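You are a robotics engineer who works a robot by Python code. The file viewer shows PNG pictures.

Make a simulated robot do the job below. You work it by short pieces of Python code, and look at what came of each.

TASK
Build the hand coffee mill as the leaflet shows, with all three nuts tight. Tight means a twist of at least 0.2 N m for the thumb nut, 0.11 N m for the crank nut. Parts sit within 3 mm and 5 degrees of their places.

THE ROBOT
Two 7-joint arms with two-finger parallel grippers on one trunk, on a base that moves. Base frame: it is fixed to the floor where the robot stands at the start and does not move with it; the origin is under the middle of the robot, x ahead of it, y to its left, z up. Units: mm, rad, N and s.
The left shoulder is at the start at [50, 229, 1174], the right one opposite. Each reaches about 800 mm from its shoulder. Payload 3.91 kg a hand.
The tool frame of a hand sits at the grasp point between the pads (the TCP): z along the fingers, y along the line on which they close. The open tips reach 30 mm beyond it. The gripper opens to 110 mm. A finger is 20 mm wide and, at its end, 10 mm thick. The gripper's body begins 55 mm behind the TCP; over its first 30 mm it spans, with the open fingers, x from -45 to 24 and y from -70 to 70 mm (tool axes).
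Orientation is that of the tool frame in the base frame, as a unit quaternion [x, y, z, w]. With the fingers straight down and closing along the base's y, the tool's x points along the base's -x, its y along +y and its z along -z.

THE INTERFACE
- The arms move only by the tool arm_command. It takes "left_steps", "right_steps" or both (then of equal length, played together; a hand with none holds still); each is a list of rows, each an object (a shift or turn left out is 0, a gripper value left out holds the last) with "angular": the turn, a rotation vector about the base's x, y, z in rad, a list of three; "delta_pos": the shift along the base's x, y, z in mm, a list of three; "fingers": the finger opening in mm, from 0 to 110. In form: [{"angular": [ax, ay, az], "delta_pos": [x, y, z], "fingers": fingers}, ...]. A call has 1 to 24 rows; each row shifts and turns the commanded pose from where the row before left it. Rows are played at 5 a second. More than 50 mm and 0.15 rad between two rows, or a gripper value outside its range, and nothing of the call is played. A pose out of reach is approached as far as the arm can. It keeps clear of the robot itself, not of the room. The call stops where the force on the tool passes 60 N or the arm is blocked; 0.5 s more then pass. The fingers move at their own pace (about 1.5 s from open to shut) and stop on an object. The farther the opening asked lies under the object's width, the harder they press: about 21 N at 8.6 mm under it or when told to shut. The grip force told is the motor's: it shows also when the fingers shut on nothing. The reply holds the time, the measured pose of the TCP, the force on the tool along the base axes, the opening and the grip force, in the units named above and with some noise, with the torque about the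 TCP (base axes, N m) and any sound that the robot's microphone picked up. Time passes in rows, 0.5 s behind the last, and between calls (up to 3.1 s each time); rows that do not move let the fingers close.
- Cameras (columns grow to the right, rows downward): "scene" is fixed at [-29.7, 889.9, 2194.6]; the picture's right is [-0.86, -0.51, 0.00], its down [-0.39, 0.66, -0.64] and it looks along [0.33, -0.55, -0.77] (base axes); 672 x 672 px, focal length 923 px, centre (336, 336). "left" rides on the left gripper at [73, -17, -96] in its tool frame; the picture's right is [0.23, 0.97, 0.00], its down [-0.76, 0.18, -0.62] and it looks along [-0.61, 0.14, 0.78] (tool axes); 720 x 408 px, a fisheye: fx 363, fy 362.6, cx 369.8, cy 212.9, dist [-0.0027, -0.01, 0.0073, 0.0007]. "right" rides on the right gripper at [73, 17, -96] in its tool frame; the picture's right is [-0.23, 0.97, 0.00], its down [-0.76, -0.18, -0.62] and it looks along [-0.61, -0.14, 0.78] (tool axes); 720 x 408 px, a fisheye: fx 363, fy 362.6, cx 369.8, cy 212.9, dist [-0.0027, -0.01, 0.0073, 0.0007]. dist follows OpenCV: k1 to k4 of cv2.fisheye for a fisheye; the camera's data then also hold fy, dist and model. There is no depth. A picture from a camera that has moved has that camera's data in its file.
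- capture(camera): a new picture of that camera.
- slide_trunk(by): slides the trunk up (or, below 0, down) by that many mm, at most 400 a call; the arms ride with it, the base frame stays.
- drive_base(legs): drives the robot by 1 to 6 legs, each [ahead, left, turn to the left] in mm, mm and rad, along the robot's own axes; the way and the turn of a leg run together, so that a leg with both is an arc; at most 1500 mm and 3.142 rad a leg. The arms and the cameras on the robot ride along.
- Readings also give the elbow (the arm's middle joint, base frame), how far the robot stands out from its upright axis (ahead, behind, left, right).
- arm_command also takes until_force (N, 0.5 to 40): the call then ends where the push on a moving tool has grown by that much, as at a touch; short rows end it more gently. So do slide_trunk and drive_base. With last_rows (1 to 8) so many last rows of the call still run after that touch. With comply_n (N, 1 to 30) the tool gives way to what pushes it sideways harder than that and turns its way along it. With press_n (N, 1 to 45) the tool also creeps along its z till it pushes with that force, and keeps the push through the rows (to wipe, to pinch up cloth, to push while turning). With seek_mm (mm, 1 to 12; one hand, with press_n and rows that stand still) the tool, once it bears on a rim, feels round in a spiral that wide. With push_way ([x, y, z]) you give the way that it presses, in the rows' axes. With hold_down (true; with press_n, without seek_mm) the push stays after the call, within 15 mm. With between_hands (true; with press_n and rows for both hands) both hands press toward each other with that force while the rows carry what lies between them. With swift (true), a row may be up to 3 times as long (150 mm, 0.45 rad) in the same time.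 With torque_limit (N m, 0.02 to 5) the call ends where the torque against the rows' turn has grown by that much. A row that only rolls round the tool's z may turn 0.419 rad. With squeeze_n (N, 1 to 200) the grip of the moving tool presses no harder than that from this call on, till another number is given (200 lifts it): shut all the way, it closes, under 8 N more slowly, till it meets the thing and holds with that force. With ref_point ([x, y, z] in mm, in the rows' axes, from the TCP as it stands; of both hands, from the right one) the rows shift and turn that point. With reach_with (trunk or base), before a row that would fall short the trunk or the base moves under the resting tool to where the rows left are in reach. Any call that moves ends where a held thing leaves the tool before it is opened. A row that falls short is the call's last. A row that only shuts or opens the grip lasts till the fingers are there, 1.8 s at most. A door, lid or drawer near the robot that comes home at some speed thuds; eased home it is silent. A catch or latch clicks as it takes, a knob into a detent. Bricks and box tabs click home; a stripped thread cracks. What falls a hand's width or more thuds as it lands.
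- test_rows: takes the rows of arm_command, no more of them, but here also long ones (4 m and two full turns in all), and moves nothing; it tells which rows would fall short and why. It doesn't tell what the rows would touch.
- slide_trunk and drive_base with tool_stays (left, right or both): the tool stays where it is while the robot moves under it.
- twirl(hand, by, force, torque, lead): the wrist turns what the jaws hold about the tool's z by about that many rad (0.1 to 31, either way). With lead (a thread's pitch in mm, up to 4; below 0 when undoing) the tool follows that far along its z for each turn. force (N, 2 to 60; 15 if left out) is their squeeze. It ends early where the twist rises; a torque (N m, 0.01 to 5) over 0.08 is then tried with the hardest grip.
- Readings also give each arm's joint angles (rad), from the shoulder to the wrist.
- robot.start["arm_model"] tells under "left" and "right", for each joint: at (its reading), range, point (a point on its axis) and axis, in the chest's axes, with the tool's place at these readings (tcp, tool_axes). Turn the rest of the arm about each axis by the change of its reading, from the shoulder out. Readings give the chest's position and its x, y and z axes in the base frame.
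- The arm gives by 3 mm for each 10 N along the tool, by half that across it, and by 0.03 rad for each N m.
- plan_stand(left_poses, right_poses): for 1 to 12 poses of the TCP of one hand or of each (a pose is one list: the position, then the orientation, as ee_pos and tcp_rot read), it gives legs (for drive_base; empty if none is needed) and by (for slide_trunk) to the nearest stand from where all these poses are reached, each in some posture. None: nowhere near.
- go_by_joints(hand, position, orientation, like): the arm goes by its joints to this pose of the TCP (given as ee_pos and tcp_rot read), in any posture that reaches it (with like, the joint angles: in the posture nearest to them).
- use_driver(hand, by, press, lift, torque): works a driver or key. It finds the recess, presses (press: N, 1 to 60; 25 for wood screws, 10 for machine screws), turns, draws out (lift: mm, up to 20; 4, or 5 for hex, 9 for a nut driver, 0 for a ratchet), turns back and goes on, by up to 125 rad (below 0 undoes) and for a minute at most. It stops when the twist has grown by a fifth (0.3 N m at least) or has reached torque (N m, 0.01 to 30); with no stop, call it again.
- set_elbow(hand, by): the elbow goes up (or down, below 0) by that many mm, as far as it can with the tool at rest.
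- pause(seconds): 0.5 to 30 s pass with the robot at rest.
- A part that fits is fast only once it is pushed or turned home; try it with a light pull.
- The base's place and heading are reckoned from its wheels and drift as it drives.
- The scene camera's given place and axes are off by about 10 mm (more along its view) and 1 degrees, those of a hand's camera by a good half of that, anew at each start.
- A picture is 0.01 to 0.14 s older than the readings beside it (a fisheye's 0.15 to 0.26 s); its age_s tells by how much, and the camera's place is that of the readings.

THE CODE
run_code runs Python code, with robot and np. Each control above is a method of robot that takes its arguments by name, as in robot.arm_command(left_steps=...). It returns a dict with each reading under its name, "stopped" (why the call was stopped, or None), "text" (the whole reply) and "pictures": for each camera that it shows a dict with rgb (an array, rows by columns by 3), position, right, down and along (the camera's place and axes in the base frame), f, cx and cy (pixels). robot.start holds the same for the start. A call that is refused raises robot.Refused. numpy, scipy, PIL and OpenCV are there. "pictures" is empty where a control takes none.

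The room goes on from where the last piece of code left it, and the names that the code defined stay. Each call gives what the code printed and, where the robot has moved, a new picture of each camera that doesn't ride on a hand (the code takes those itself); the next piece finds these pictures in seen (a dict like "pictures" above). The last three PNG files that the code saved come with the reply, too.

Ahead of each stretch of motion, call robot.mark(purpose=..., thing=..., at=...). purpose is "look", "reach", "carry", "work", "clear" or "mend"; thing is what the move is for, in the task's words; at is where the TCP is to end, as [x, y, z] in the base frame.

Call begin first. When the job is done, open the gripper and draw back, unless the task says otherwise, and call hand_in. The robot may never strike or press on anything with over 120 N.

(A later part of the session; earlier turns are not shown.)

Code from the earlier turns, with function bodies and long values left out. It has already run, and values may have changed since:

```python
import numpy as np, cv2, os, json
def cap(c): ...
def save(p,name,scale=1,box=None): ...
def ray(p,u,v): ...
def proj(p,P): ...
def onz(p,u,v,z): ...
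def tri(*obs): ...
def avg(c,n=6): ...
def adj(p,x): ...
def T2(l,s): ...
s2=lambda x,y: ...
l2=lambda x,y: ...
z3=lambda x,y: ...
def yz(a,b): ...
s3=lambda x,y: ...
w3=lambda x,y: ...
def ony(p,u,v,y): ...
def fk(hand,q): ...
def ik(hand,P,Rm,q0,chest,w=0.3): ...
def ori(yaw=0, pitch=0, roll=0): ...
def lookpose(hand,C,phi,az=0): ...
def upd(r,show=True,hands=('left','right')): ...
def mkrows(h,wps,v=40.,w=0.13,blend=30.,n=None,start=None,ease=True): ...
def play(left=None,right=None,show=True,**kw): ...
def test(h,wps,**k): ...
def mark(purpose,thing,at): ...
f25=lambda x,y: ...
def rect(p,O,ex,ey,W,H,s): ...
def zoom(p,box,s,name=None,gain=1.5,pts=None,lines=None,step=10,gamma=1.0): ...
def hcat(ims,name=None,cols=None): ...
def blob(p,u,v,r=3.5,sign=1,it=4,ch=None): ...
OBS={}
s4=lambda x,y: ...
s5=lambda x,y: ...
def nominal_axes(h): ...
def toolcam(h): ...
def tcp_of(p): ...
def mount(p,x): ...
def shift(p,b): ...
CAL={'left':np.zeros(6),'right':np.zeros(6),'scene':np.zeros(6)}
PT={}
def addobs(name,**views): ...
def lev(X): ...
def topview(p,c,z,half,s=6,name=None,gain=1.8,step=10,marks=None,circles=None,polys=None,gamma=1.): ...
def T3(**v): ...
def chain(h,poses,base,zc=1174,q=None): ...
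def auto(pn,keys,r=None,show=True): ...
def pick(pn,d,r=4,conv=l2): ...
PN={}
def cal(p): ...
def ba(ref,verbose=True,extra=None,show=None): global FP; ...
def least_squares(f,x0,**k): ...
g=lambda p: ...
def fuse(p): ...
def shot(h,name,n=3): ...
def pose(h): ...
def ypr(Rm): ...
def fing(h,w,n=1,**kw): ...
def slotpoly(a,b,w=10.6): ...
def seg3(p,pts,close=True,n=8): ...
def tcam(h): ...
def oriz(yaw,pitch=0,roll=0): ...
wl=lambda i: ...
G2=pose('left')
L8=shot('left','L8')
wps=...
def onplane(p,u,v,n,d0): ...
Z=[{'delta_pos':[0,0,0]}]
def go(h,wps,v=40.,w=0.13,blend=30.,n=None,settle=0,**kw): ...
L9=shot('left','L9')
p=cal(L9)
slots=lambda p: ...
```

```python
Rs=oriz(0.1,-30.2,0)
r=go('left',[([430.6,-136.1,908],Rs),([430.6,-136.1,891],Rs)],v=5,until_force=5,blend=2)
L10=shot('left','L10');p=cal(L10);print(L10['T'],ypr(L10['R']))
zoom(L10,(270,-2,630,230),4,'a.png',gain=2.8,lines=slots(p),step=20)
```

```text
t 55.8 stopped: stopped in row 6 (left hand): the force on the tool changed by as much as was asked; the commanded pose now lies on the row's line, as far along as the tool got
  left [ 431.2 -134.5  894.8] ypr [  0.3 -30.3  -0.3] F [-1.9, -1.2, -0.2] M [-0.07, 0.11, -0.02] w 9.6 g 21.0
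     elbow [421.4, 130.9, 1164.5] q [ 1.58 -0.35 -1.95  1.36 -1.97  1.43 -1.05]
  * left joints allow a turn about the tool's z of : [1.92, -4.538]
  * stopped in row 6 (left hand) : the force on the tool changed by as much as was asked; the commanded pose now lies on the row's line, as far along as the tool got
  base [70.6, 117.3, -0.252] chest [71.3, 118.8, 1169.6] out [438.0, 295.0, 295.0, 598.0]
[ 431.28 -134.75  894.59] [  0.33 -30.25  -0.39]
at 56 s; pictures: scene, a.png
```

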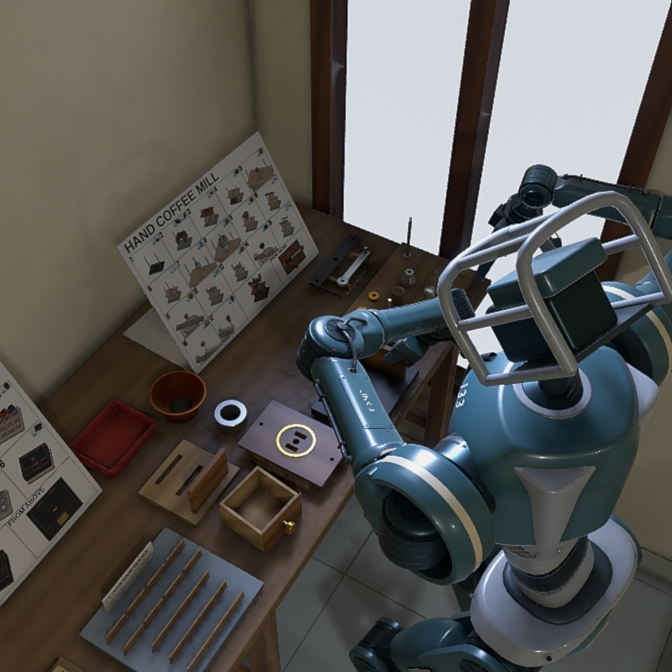

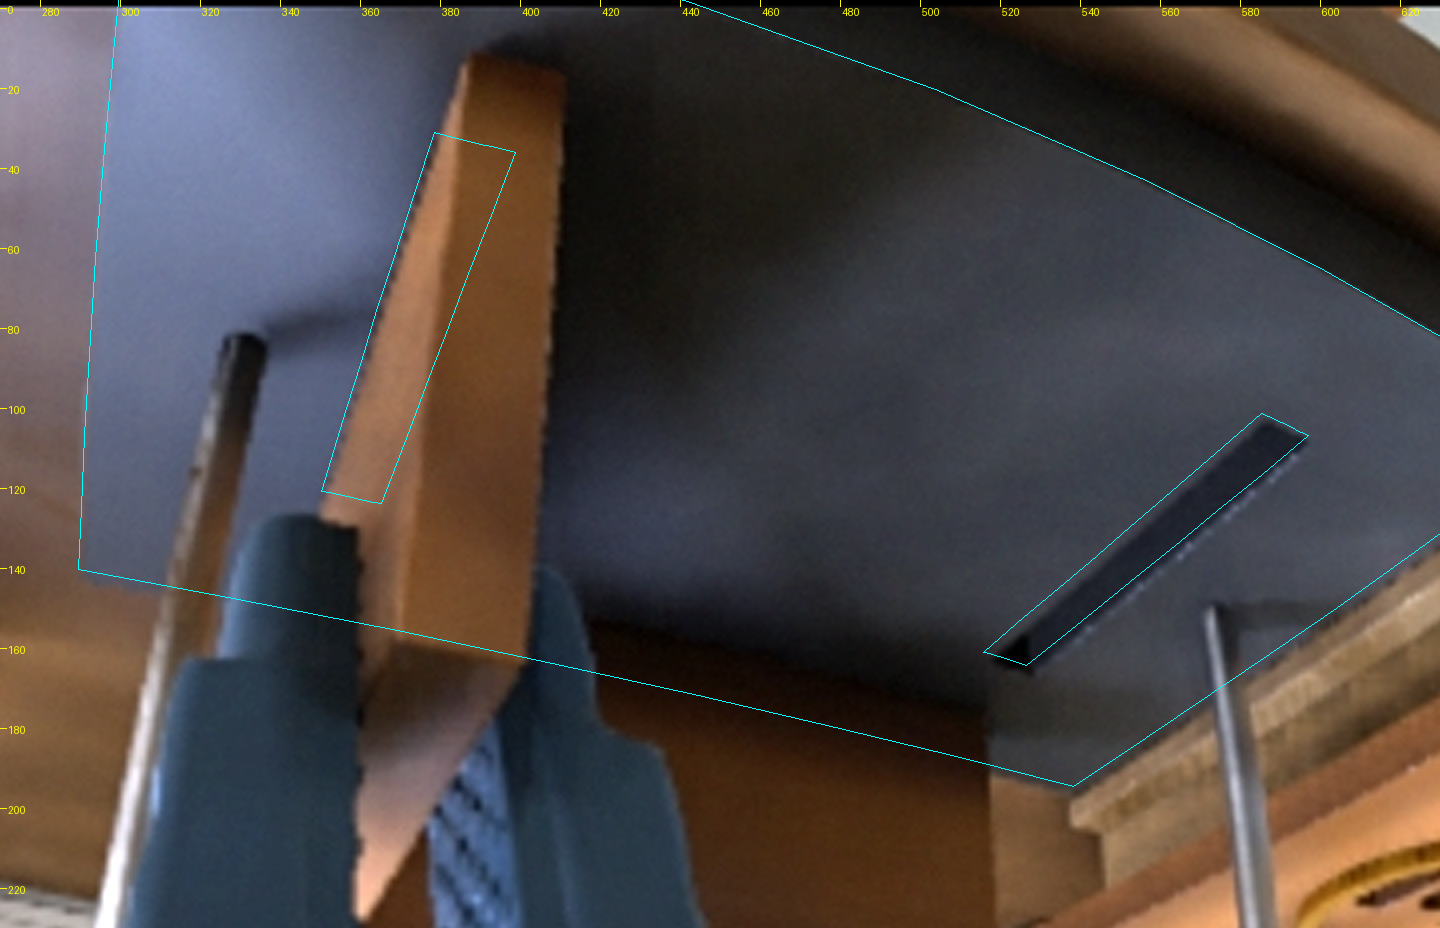

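```python
def down(h,d,f,step=2.5,**kw):
    n=int(np.ceil(d/step));return play(**{h:[{'delta_pos':[0,0,-d/n]}]*n},until_force=f,**kw)
mark('work','side wall',[431,-135,894])
down('left',5,10)
mark('clear','side wall',[400,-135,950])
fing('left',26,show=False)
mark('reach','side wall',[588,227,887])
go('left',[([412,-135,940],None,26),([395,-30,965],ori(10,30),30),([480,130,970],ori(55,30)),([587.5,222,960],ori(90.6,30)),([587.5,225,932],None)],v=42,w=0.14,settle=2)
L11=shot('left','L11');p=cal(L11);print(L11['T'],ypr(L11['R']))
zoom(L11,(280,0,620,270),4,'a.png',gain=2.5,lines=[seg3(p,wl(1))],step=20)
S4=shot('scene','S4',5);zoom(S4,(300,320,420,445),7,'b.png',gain=2.2)
```

```text
t 57.1 stopped: stopped in row 2 (left hand): the force on the tool changed by as much as was asked; the commanded pose now lies on the row's line, as far along as the tool got
  left [ 431.2 -134.5  894.8] ypr [  0.5 -30.3  -0.4] F [-2.1, -1.0, 0.7] M [-0.1, 0.05, -0.02] w 9.6 g 20.8
     elbow [421.4, 130.9, 1164.5] q [ 1.58 -0.35 -1.95  1.36 -1.97  1.42 -1.05]
  * left joints allow a turn about the tool's z of : [1.92, -4.538]
  * stopped in row 2 (left hand) : the force on the tool changed by as much as was asked; the commanded pose now lies on the row's line, as far along as the tool got
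  base [70.6, 117.3, -0.252] chest [71.3, 118.8, 1169.5] out [438.0, 295.0, 295.0, 598.0]
t 61.4 stopped: None
  left [588.6 223.5 933. ] ypr [ 90.6 -29.8   0.2] F [0.1, 0.7, 0.1] M [-0.02, 0.0, 0.0] w 30.4 g 0.0
     elbow [482.9, 391.5, 1197.0] q [ 1.71  0.53 -2.    1.56 -1.6   1.71 -0.29]
  * left_mean force : [0.07, -0.29, -0.42]
  * right_mean force : [0.1, 0.21, 0.19]
  * left joints allow a turn about the tool's z of : [2.618, -3.316]
  base [70.6, 117.3, -0.252] chest [72.5, 118.3, 1171.3] out [549.0, 295.0, 441.0, 598.0]
[588.66 223.88 933.16] [ 90.57 -29.82   0.17]
at 61 s; pictures: scene, a.png, b.png
```

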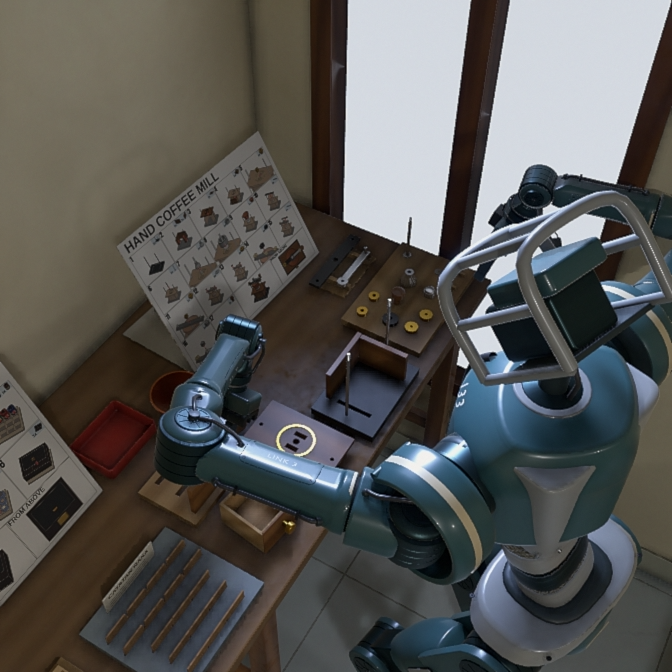

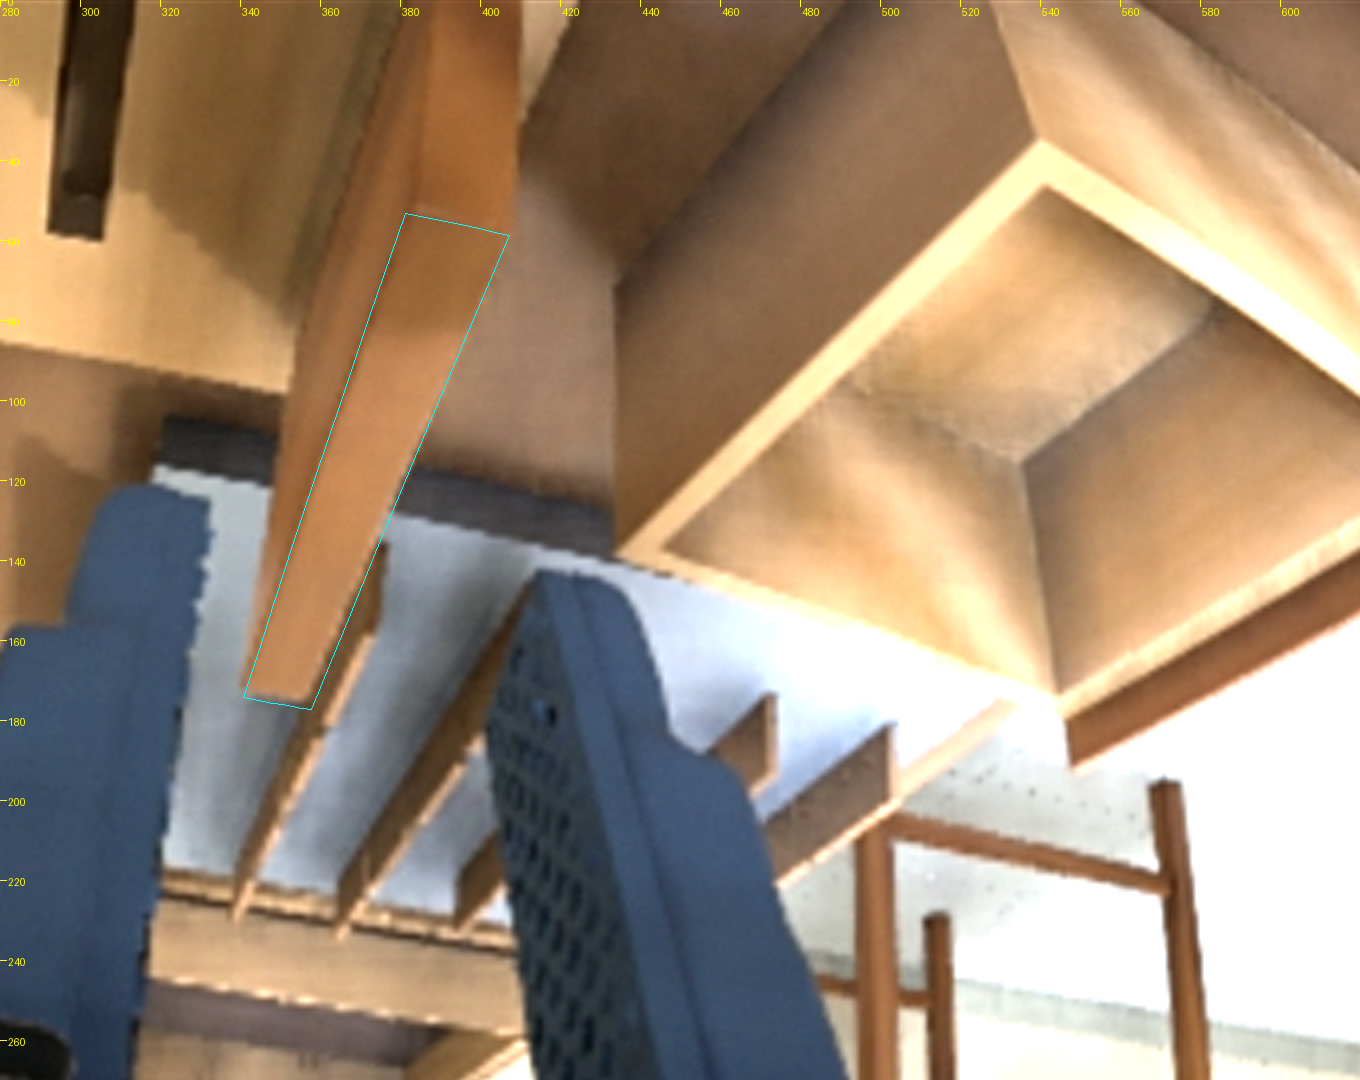

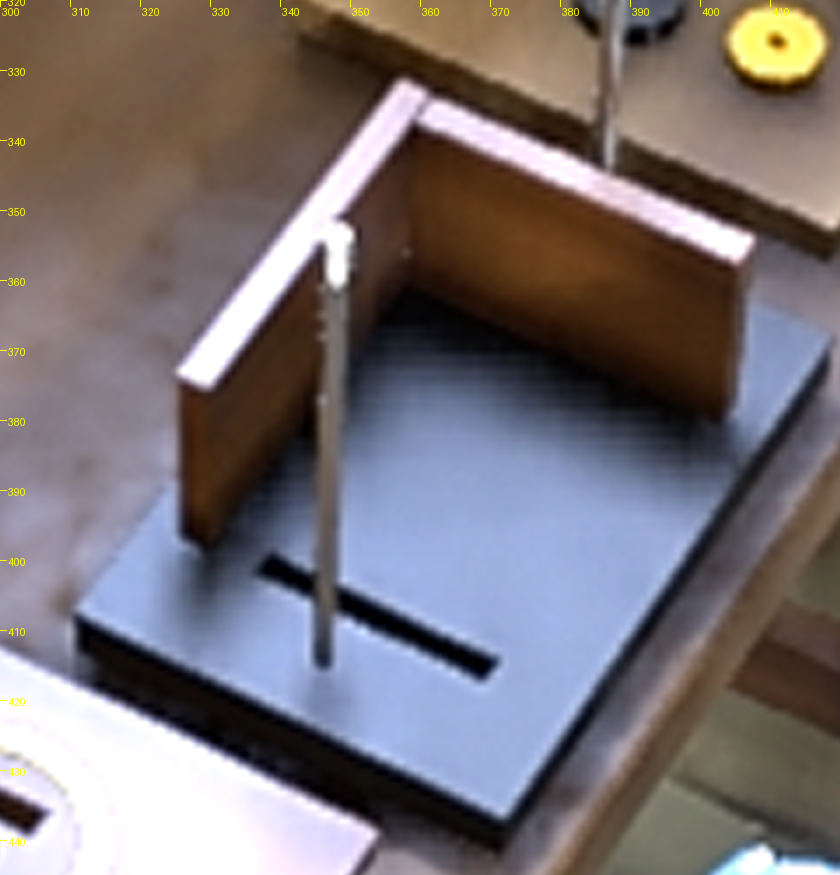

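```python
go('left',[([587.9,227,888],ori(90.6,30))],v=20,show=False)
fing('left',0)
G3=pose('left');print(G3[0],ypr(G3[1]))
L12=shot('left','L12')
mark('carry','side wall',[431,-26,894])
go('left',[(G3[0]+[0,0,85],None),([470,115,968],ori(35,30)),([366,14,945],ori(0.3,30)),([366,-26,930],None),([426.5,-25.7,915],None)],v=42,w=0.14,blend=20,settle=2)
L13=shot('left','L13');p=cal(L13);print(L13['T'],ypr(L13['R']))
hcat([zoom(L12,(330,-2,450,230),4,gain=2.5,step=20),zoom(L13,(200,-2,520,230),4,gain=2.8,lines=slots(p),step=20)],'a.png',1)
```

```text
t 63.3 stopped: None
  left [588.2 227.6 888. ] ypr [ 90.5 -29.8  -0.1] F [1.2, 0.1, 0.0] M [0.03, -0.01, -0.07] w 9.6 g 21.3
     elbow [484.7, 383.3, 1175.5] q [ 1.65  0.51 -2.05  1.53 -1.63  1.63 -0.28]
  * left_mean force : [0.33, 0.0, 0.31]
  * right_mean force : [-0.08, 0.16, 0.32]
  * left joints allow a turn about the tool's z of : [2.618, -3.316]
  base [70.6, 117.3, -0.252] chest [72.7, 117.7, 1168.2] out [546.0, 295.0, 437.0, 598.0]
[588.61 227.57 888.36] [ 90.53 -29.85  -0.05]
t 67.2 stopped: None
  left [424.5 -22.1 912.8] ypr [  0.5 -29.8  -0. ] F [-0.3, 0.3, -0.7] M [-0.03, 0.04, -0.02] w 9.5 g 21.5
     elbow [464.0, 212.4, 1205.3] q [ 1.71 -0.06 -1.98  1.88 -1.98  1.46 -0.84]
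  * left_mean force : [-0.06, -0.06, -0.5]
  * right_mean force : [-0.01, 0.06, 0.06]
  * left joints allow a turn about the tool's z of : [2.269, -4.189]
  base [70.6, 117.3, -0.252] chest [72.4, 117.2, 1170.6] out [435.0, 295.0, 295.0, 598.0]
[424.7  -21.98 913.06] [  0.45 -29.87   0.12]
at 67 s; pictures: scene, a.png
```

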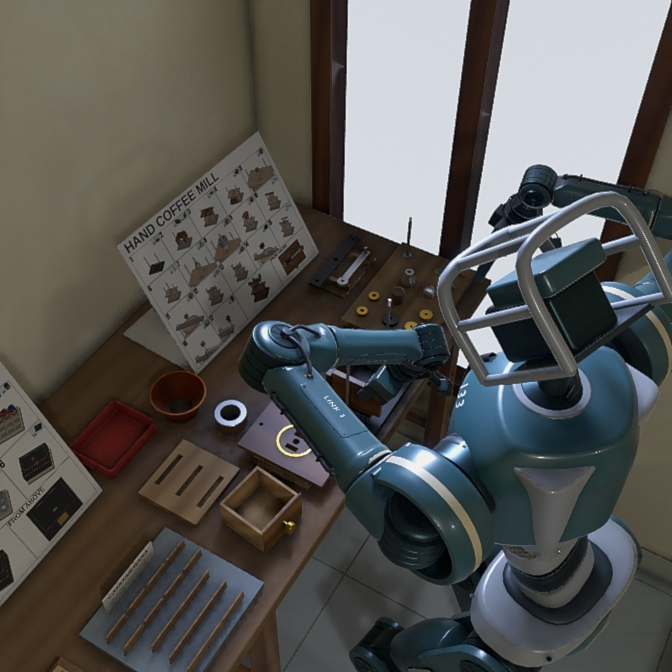

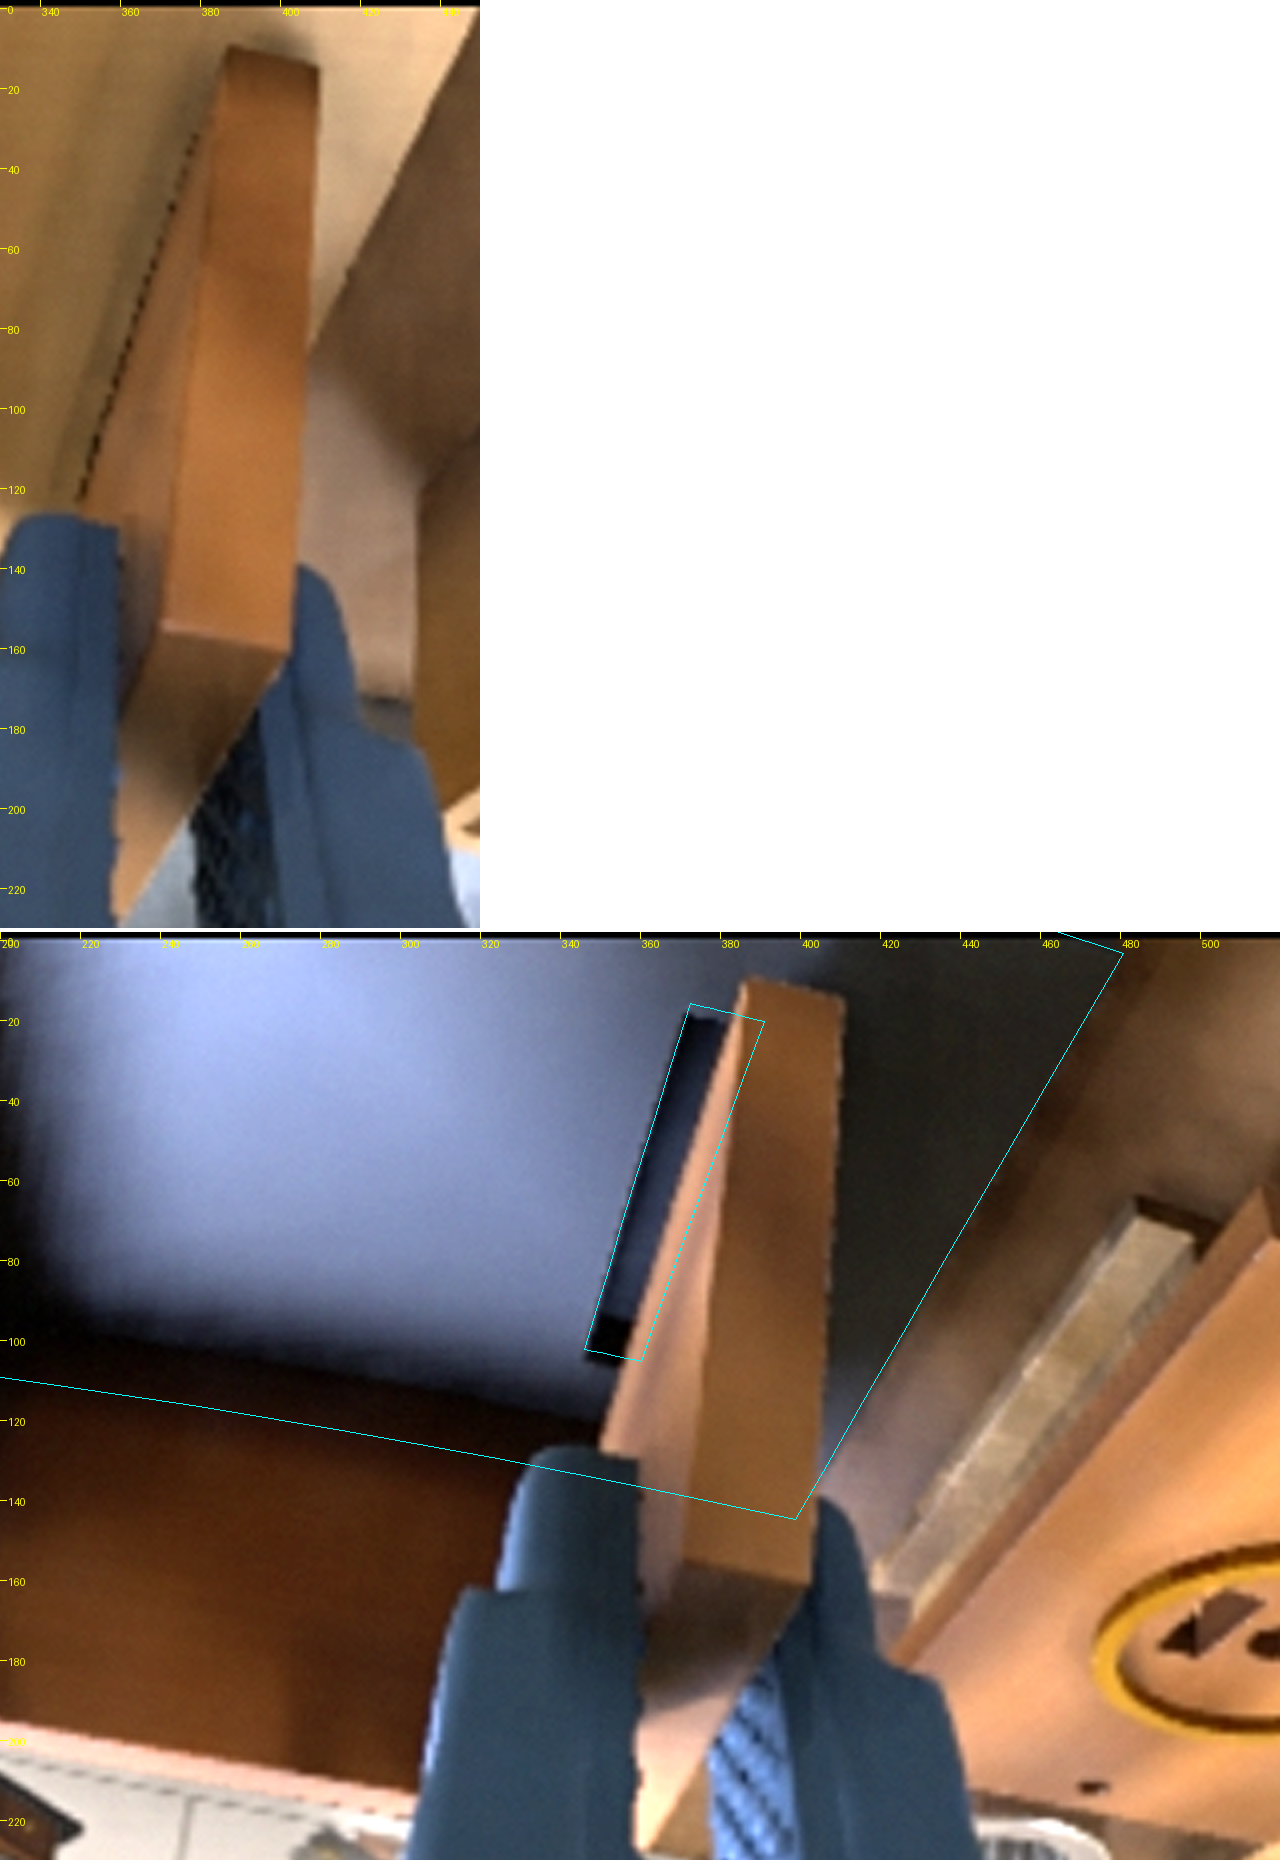

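```python
Rs=oriz(0.2,-29.85,0)
r=go('left',[([430.8,-25.0,907],Rs),([430.8,-25.0,890],Rs)],v=5,until_force=7,blend=2)
print(pose('left')[0])
```

```text
t 68.8 stopped: stopped in row 6 (left hand): the force on the tool changed by as much as was asked; the commanded pose now lies on the row's line, as far along as the tool got
  left [430.  -27.6 903.5] ypr [  0.2 -30.1  -0.4] F [-1.1, -0.1, 1.1] M [-0.03, 0.02, 0.01] w 9.5 g 21.1
     elbow [464.8, 209.5, 1196.6] q [ 1.69 -0.07 -2.    1.85 -2.01  1.44 -0.86]
  * left joints allow a turn about the tool's z of : [2.269, -4.363]
  * stopped in row 6 (left hand) : the force on the tool changed by as much as was asked; the commanded pose now lies on the row's line, as far along as the tool got
  base [70.6, 117.3, -0.252] chest [72.2, 117.2, 1170.5] out [435.0, 295.0, 295.0, 598.0]
[429.76 -28.24 903.23]
at 69 s; pictures: scene
```

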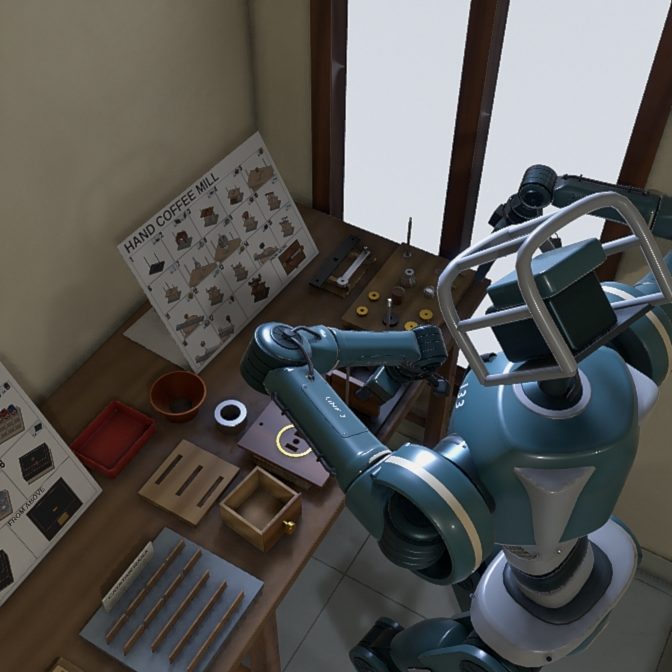

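```python
mark('work','side wall',[431,-25.8,894])
r=play(left=[{'delta_pos':[0.4,0.6,0]}]*4+Z*3,press_n=5,push_way=[0,0,-1])
print(pose('left')[0])
```

```text
t 70.5 stopped: None
  left [431.7 -26.  894.6] ypr [  0.2 -30.3  -0.3] F [0.6, -1.0, 0.0] M [0.01, 0.03, 0.02] w 9.5 g 21.0
     elbow [465.7, 209.2, 1191.9] q [ 1.68 -0.07 -2.02  1.84 -2.03  1.42 -0.85]
  * left_mean force : [-0.1, -0.25, -0.4]
  * right_mean force : [0.13, -0.2, -0.15]
  * left joints allow a turn about the tool's z of : [2.269, -4.363]
  base [70.6, 117.3, -0.252] chest [72.3, 117.2, 1170.6] out [435.0, 295.0, 295.0, 598.0]
[431.63 -25.7  894.66]
at 70 s; pictures: scene
```

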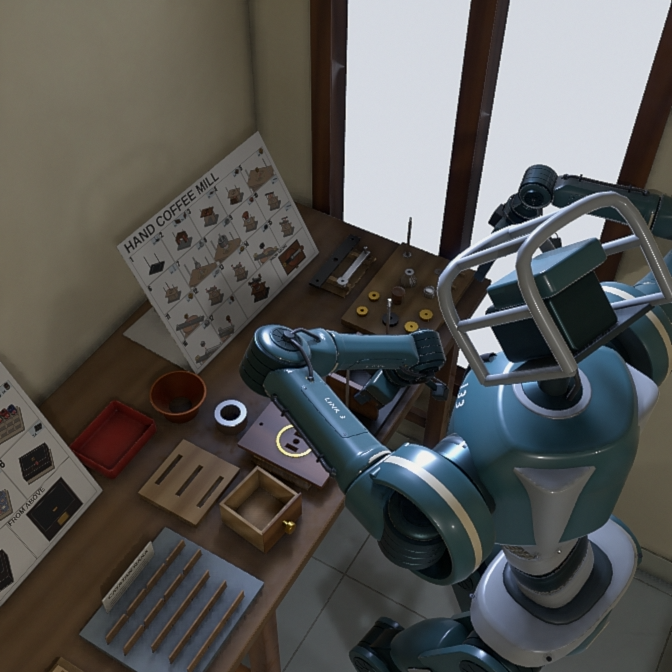

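```python
tc=tcam('left')
for uv in ((215,470),(1240,615),(115,630),(1300,748),(130,672),(1280,770),(48,815),(1315,815)):
    print(uv,'z=-55',onz(tc,*l2(*uv),-55),'x=24',onplane(tc,*l2(*uv),[1,0,0],24))
down('left',5,10)
mark('clear','side wall',[405,-26,950])
fing('left',26,show=False)
mark('reach','deck',[509,101,864])
go('left',[([410,-26,940],None,26),([412,40,965],ori(25,22),60),([509,101,945],ori(90,0),88),([509.1,101.2,915],None,88)],v=40,w=0.14,settle=2)
L14=shot('left','L14');p=cal(L14);print(L14['T'],ypr(L14['R']))
save(L14,'l.png',2)
S5=shot('scene','S5',5);zoom(S5,(300,320,420,445),6,'b.png',gain=2.2)
```

```text
(215, 470) z=-55 [ 21.58 -55.62 -55.  ] x=24 [ 24.   -53.71 -57.05]
(1240, 615) z=-55 [ 22.11  57.13 -55.  ] x=24 [ 24.    54.13 -56.62]
(115, 630) z=-55 [-20.22 -89.62 -55.  ] x=24 [ 24.   -54.16 -74.98]
(1300, 748) z=-55 [-21.15 125.7  -55.  ] x=24 [ 24.    53.99 -75.19]
(130, 672) z=-55 [-34.39 -93.8  -55.  ] x=24 [ 24.   -51.03 -77.77]
(1280, 770) z=-55 [-31.72 130.78 -55.  ] x=24 [ 24.    48.73 -77.31]
(48, 815) z=-55 [-287.6 -291.8  -55. ] x=24 [ 24.   -52.62 -90.3 ]
(1315, 815) z=-55 [-80.38 212.83 -55.  ] x=24 [ 24.    51.88 -83.2 ]
t 71.7 stopped: stopped in row 2 (left hand): the force on the tool changed by as much as was asked; the commanded pose now lies on the row's line, as far along as the tool got
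  left [431.8 -26.2 894.5] ypr [  0.2 -30.3  -0.3] F [0.2, -0.2, -0.1] M [0.01, 0.04, 0.0] w 9.5 g 21.3
     elbow [465.7, 209.2, 1191.9] q [ 1.68 -0.07 -2.02  1.84 -2.03  1.42 -0.85]
  * left joints allow a turn about the tool's z of : [2.269, -4.363]
  * stopped in row 2 (left hand) : the force on the tool changed by as much as was asked; the commanded pose now lies on the row's line, as far along as the tool got
  base [70.6, 117.3, -0.252] chest [72.3, 117.2, 1170.5] out [435.0, 295.0, 295.0, 598.0]
t 75.7 stopped: None
  left [507.8 104.1 913.9] ypr [90.2  0.1  0.1] F [-0.5, 0.5, -0.2] M [0.0, 0.02, 0.05] w 87.6 g 0.0
     elbow [481.8, 397.5, 1165.8] q [ 1.56  0.55 -1.76  1.83 -1.63  1.38 -0.02]
  * left_mean force : [-0.15, 0.04, -0.43]
  * right_mean force : [-0.45, 0.04, -0.35]
  * left joints allow a turn about the tool's z of : [2.967, -2.967]
  base [70.6, 117.3, -0.252] chest [72.4, 117.2, 1170.6] out [486.0, 295.0, 437.0, 598.0]
[508.16 103.81 914.72] [90.12  0.12  0.1 ]
at 76 s; pictures: scene, l.png, b.png
```

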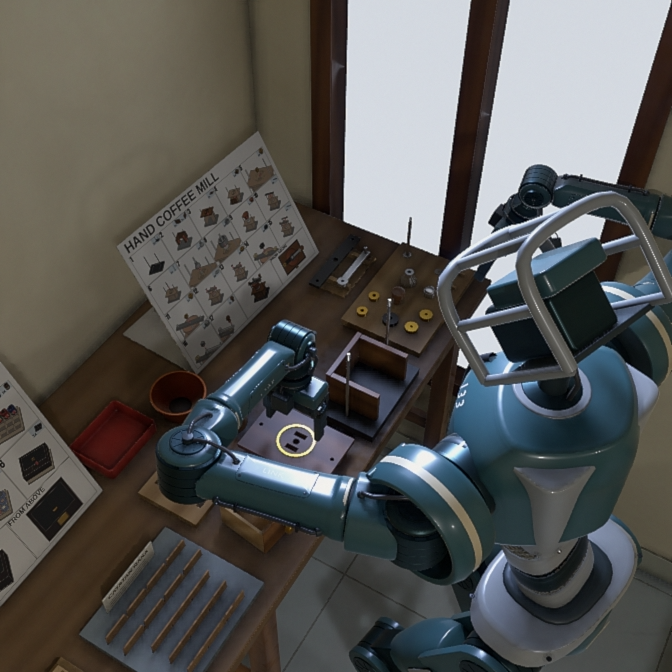

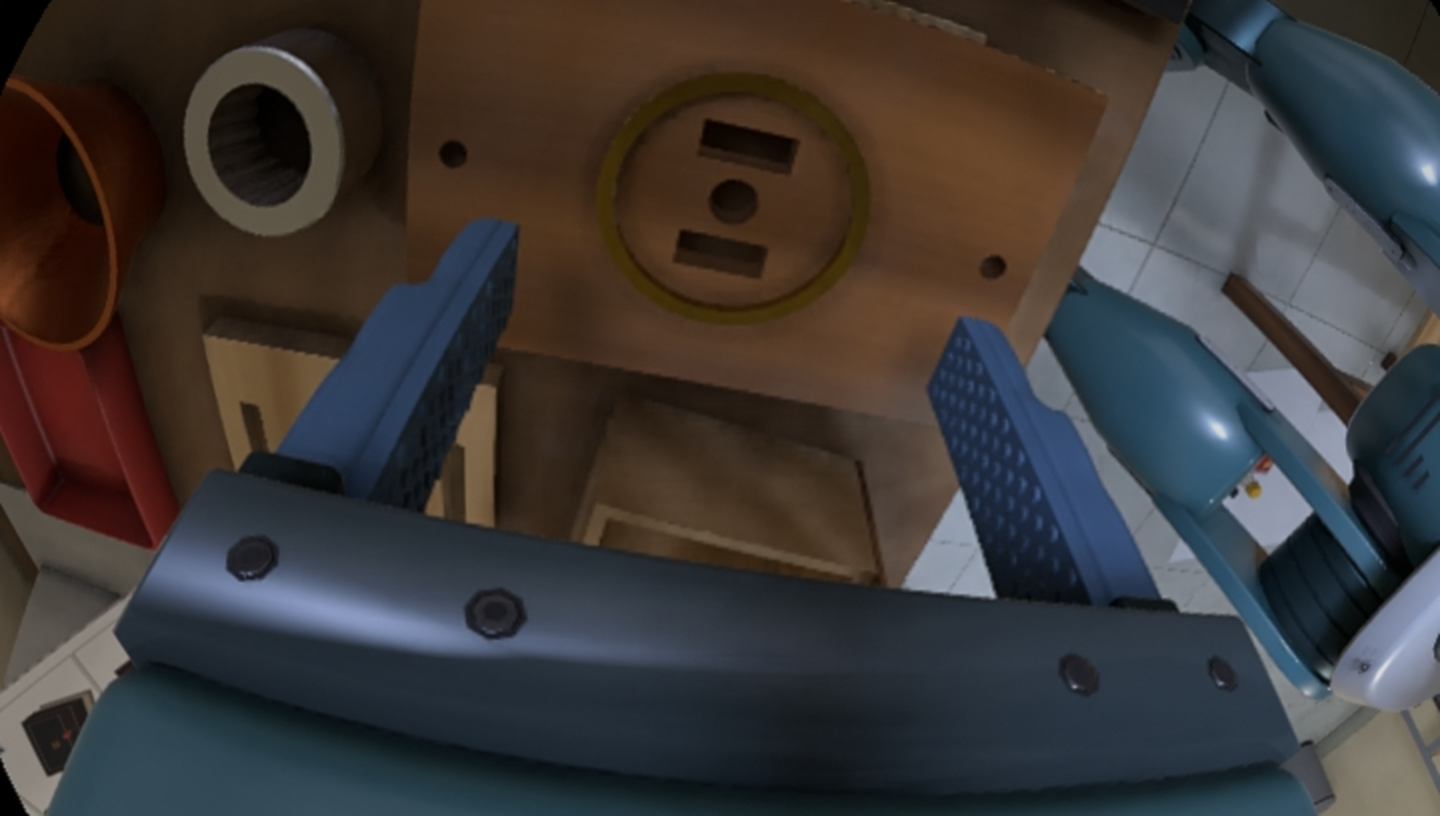

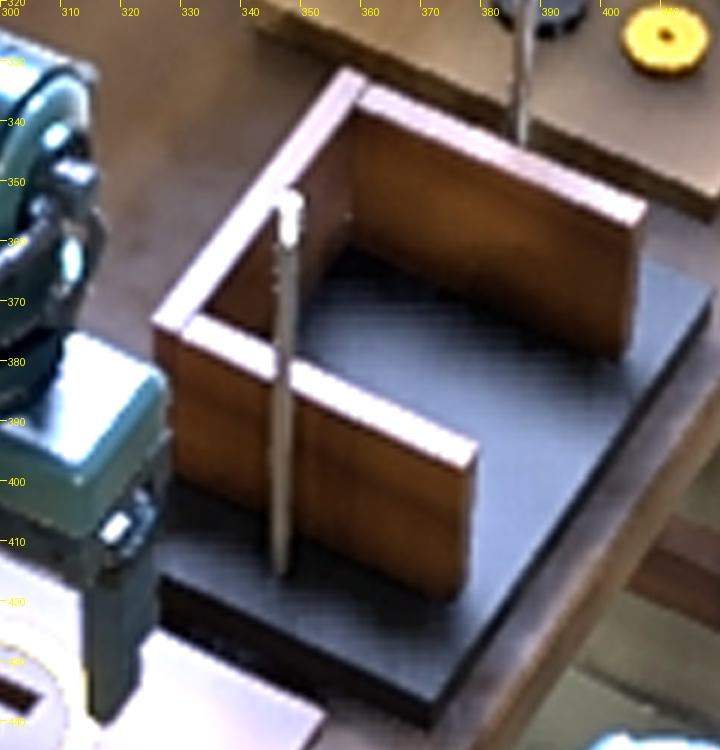

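```python
ims=pick('L14',dict(lidC=(733,201,15),lidF=(453,154,10),lidN=(993,266,10)))
ba(2,extra=lev,show=('lid','rod'),verbose=False);print(PN['L14'],CAL['left'])
c=PT['lidC']
hcat([topview('L14',c,c[2],45,10,gain=2.6,circles=[(c[0],c[1],35.5),(c[0],c[1],31),(c[0],c[1],6.2)]),topview('L14',c,c[2]+3,45,10,gain=2.6,circles=[(c[0],c[1],35.5),(c[0],c[1],31)])],'a.png')
```

```text
lidC [509.5 100.8 832.8] [0.4 0.4 0.8]
lidF [583.9 101.3 833.2] [0.4 0.4 0.8]
lidN [433.9 100.9 833.3] [0.4 0.4 0.8]
rodL [465.6  -6.  993. ] [0.5 0.5 0.8]
rodR [ 466.6 -156.3  993. ] [0.5 0.5 0.8]
[-0.   -0.    0.    0.03  0.07  0.48] [-0.01  0.02  0.   -1.67  2.26  2.77]
at 76 s; pictures: a.png
```

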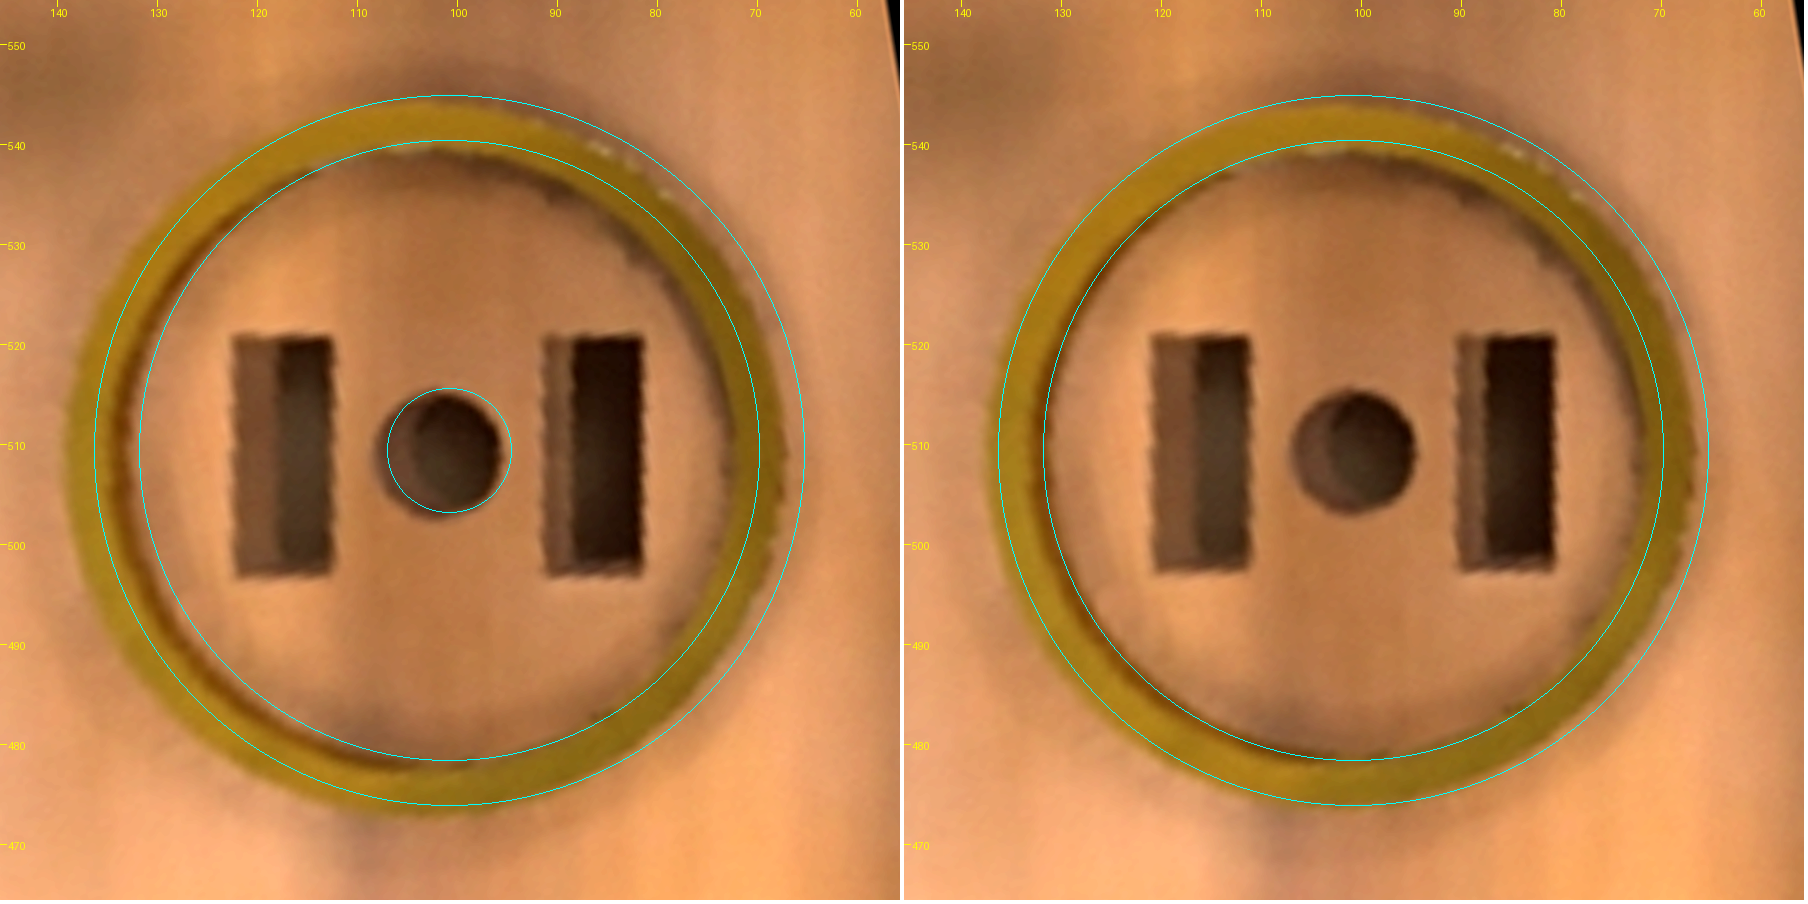

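```python
def rel(h,d,n=1,ang=None,f=None):
    rows=[]
    for i in range(n):
        row={'delta_pos':[float(x)/n for x in d]}
        if ang is not None: row['angular']=[float(x)/n for x in ang]
        if f is not None: row['fingers']=float(f)
        rows.append(row)
    return rows
play(left=rel('left',[0.3,-0.8,-42],3,f=82),show=False)
down('left',16,3,step=2)
L15=shot('left','L15');print(L15['T'],ypr(L15['R']))
save(L15,'l.png',2)
```

```text
t 78.5 stopped: stopped in row 7 (left hand): the force on the tool changed by as much as was asked; the commanded pose now lies on the row's line, as far along as the tool got
  left [508.9  99.4 864.2] ypr [90.2  0.1  0.1] F [0.3, -0.7, 0.9] M [-0.01, -0.02, 0.03] w 81.3 g 0.1
     elbow [483.8, 386.1, 1141.4] q [ 1.49  0.52 -1.83  1.78 -1.71  1.29 -0.02]
  * left joints allow a turn about the tool's z of : [2.967, -2.967]
  * stopped in row 7 (left hand) : the force on the tool changed by as much as was asked; the commanded pose now lies on the row's line, as far along as the tool got
  base [70.6, 117.3, -0.252] chest [72.2, 117.7, 1166.8] out [487.0, 295.0, 430.0, 598.0]
[508.6   99.77 864.52] [90.15  0.11  0.08]
at 79 s; pictures: scene, l.png
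```

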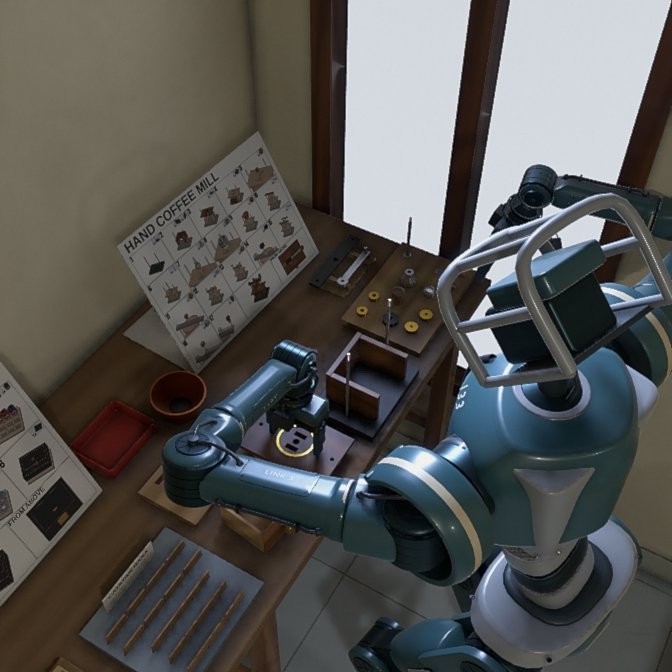

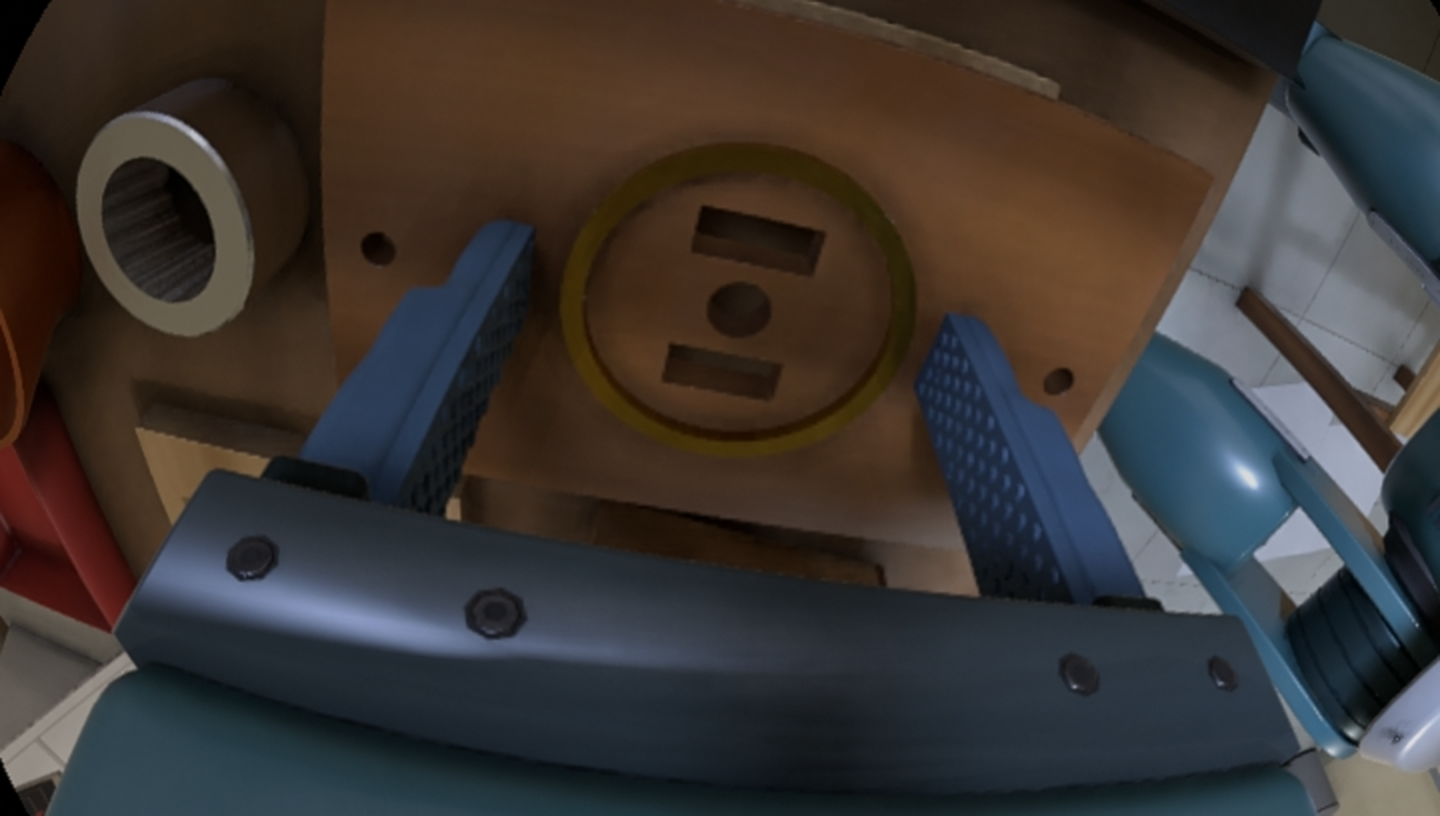

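```python
def deck_holes(p,z=30.):
    tc=tcam('left');a=blob(p,*l2(378,249),13,it=8);b=blob(p,*l2(1058,381),12,it=8)
    A,B=onz(tc,*a,z),onz(tc,*b,z);return A,B,(A+B)/2,np.linalg.norm(A-B),np.degrees(np.arctan2(-(B-A)[0],(B-A)[1]))
print(deck_holes(L15))
play(left=[{'fingers':0.}]*5,press_n=2)
L16=shot('left','L16');print(L16['T'],deck_holes(L16))
mark('carry','deck',[466,-81,926])
play(left=rel('left',[0,0,14],3))
L17=shot('left','L17');print(L17['T'],deck_holes(L17))
save(L17,'l.png',2)
```

```text
(array([ -0.41, -74.83,  30.  ]), array([ 0.2 , 75.64, 30.  ]), array([-0.1 ,  0.41, 30.  ]), np.float64(150.46354493633356), np.float64(-0.23259294876677308))
t 80.3 stopped: None
  left [507.7 101.9 864. ] ypr [90.2  0.   0. ] F [0.1, 0.8, 2.6] M [-0.04, -0.02, -0.03] w 69.2 g 21.3
     elbow [483.8, 386.1, 1141.4] q [ 1.49  0.52 -1.83  1.78 -1.71  1.29 -0.02]
  * left_mean force : [-0.3, 0.64, 2.58]
  * right_mean force : [0.05, -0.35, -0.04]
  * left joints allow a turn about the tool's z of : [2.967, -2.967]
  base [70.6, 117.3, -0.252] chest [72.1, 117.7, 1166.9] out [486.0, 295.0, 430.0, 598.0]
[508.4  101.66 864.38] (array([ -0.39, -75.24,  30.  ]), array([ 0.06, 75.06, 30.  ]), array([-0.16, -0.09, 30.  ]), np.float64(150.3036729284834), np.float64(-0.17099655553212154))
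t 81.2 stopped: None
  left [509.9 101.5 878.1] ypr [90.2  0.   0. ] F [0.3, 0.1, -1.5] M [-0.01, 0.01, 0.02] w 69.2 g 20.4
     elbow [480.9, 389.9, 1145.5] q [ 1.51  0.53 -1.82  1.8  -1.68  1.31 -0.02]
  * left joints allow a turn about the tool's z of : [2.967, -2.967]
  base [70.6, 117.3, -0.252] chest [72.3, 117.6, 1166.9] out [486.0, 295.0, 432.0, 598.0]
[509.8  101.04 878.88] (array([ -0.42, -75.31,  30.  ]), array([ 0.17, 75.11, 30.  ]), array([-0.12, -0.1 , 30.  ]), np.float64(150.4215187345163), np.float64(-0.22631490534752138))
at 81 s; pictures: scene, l.png
```

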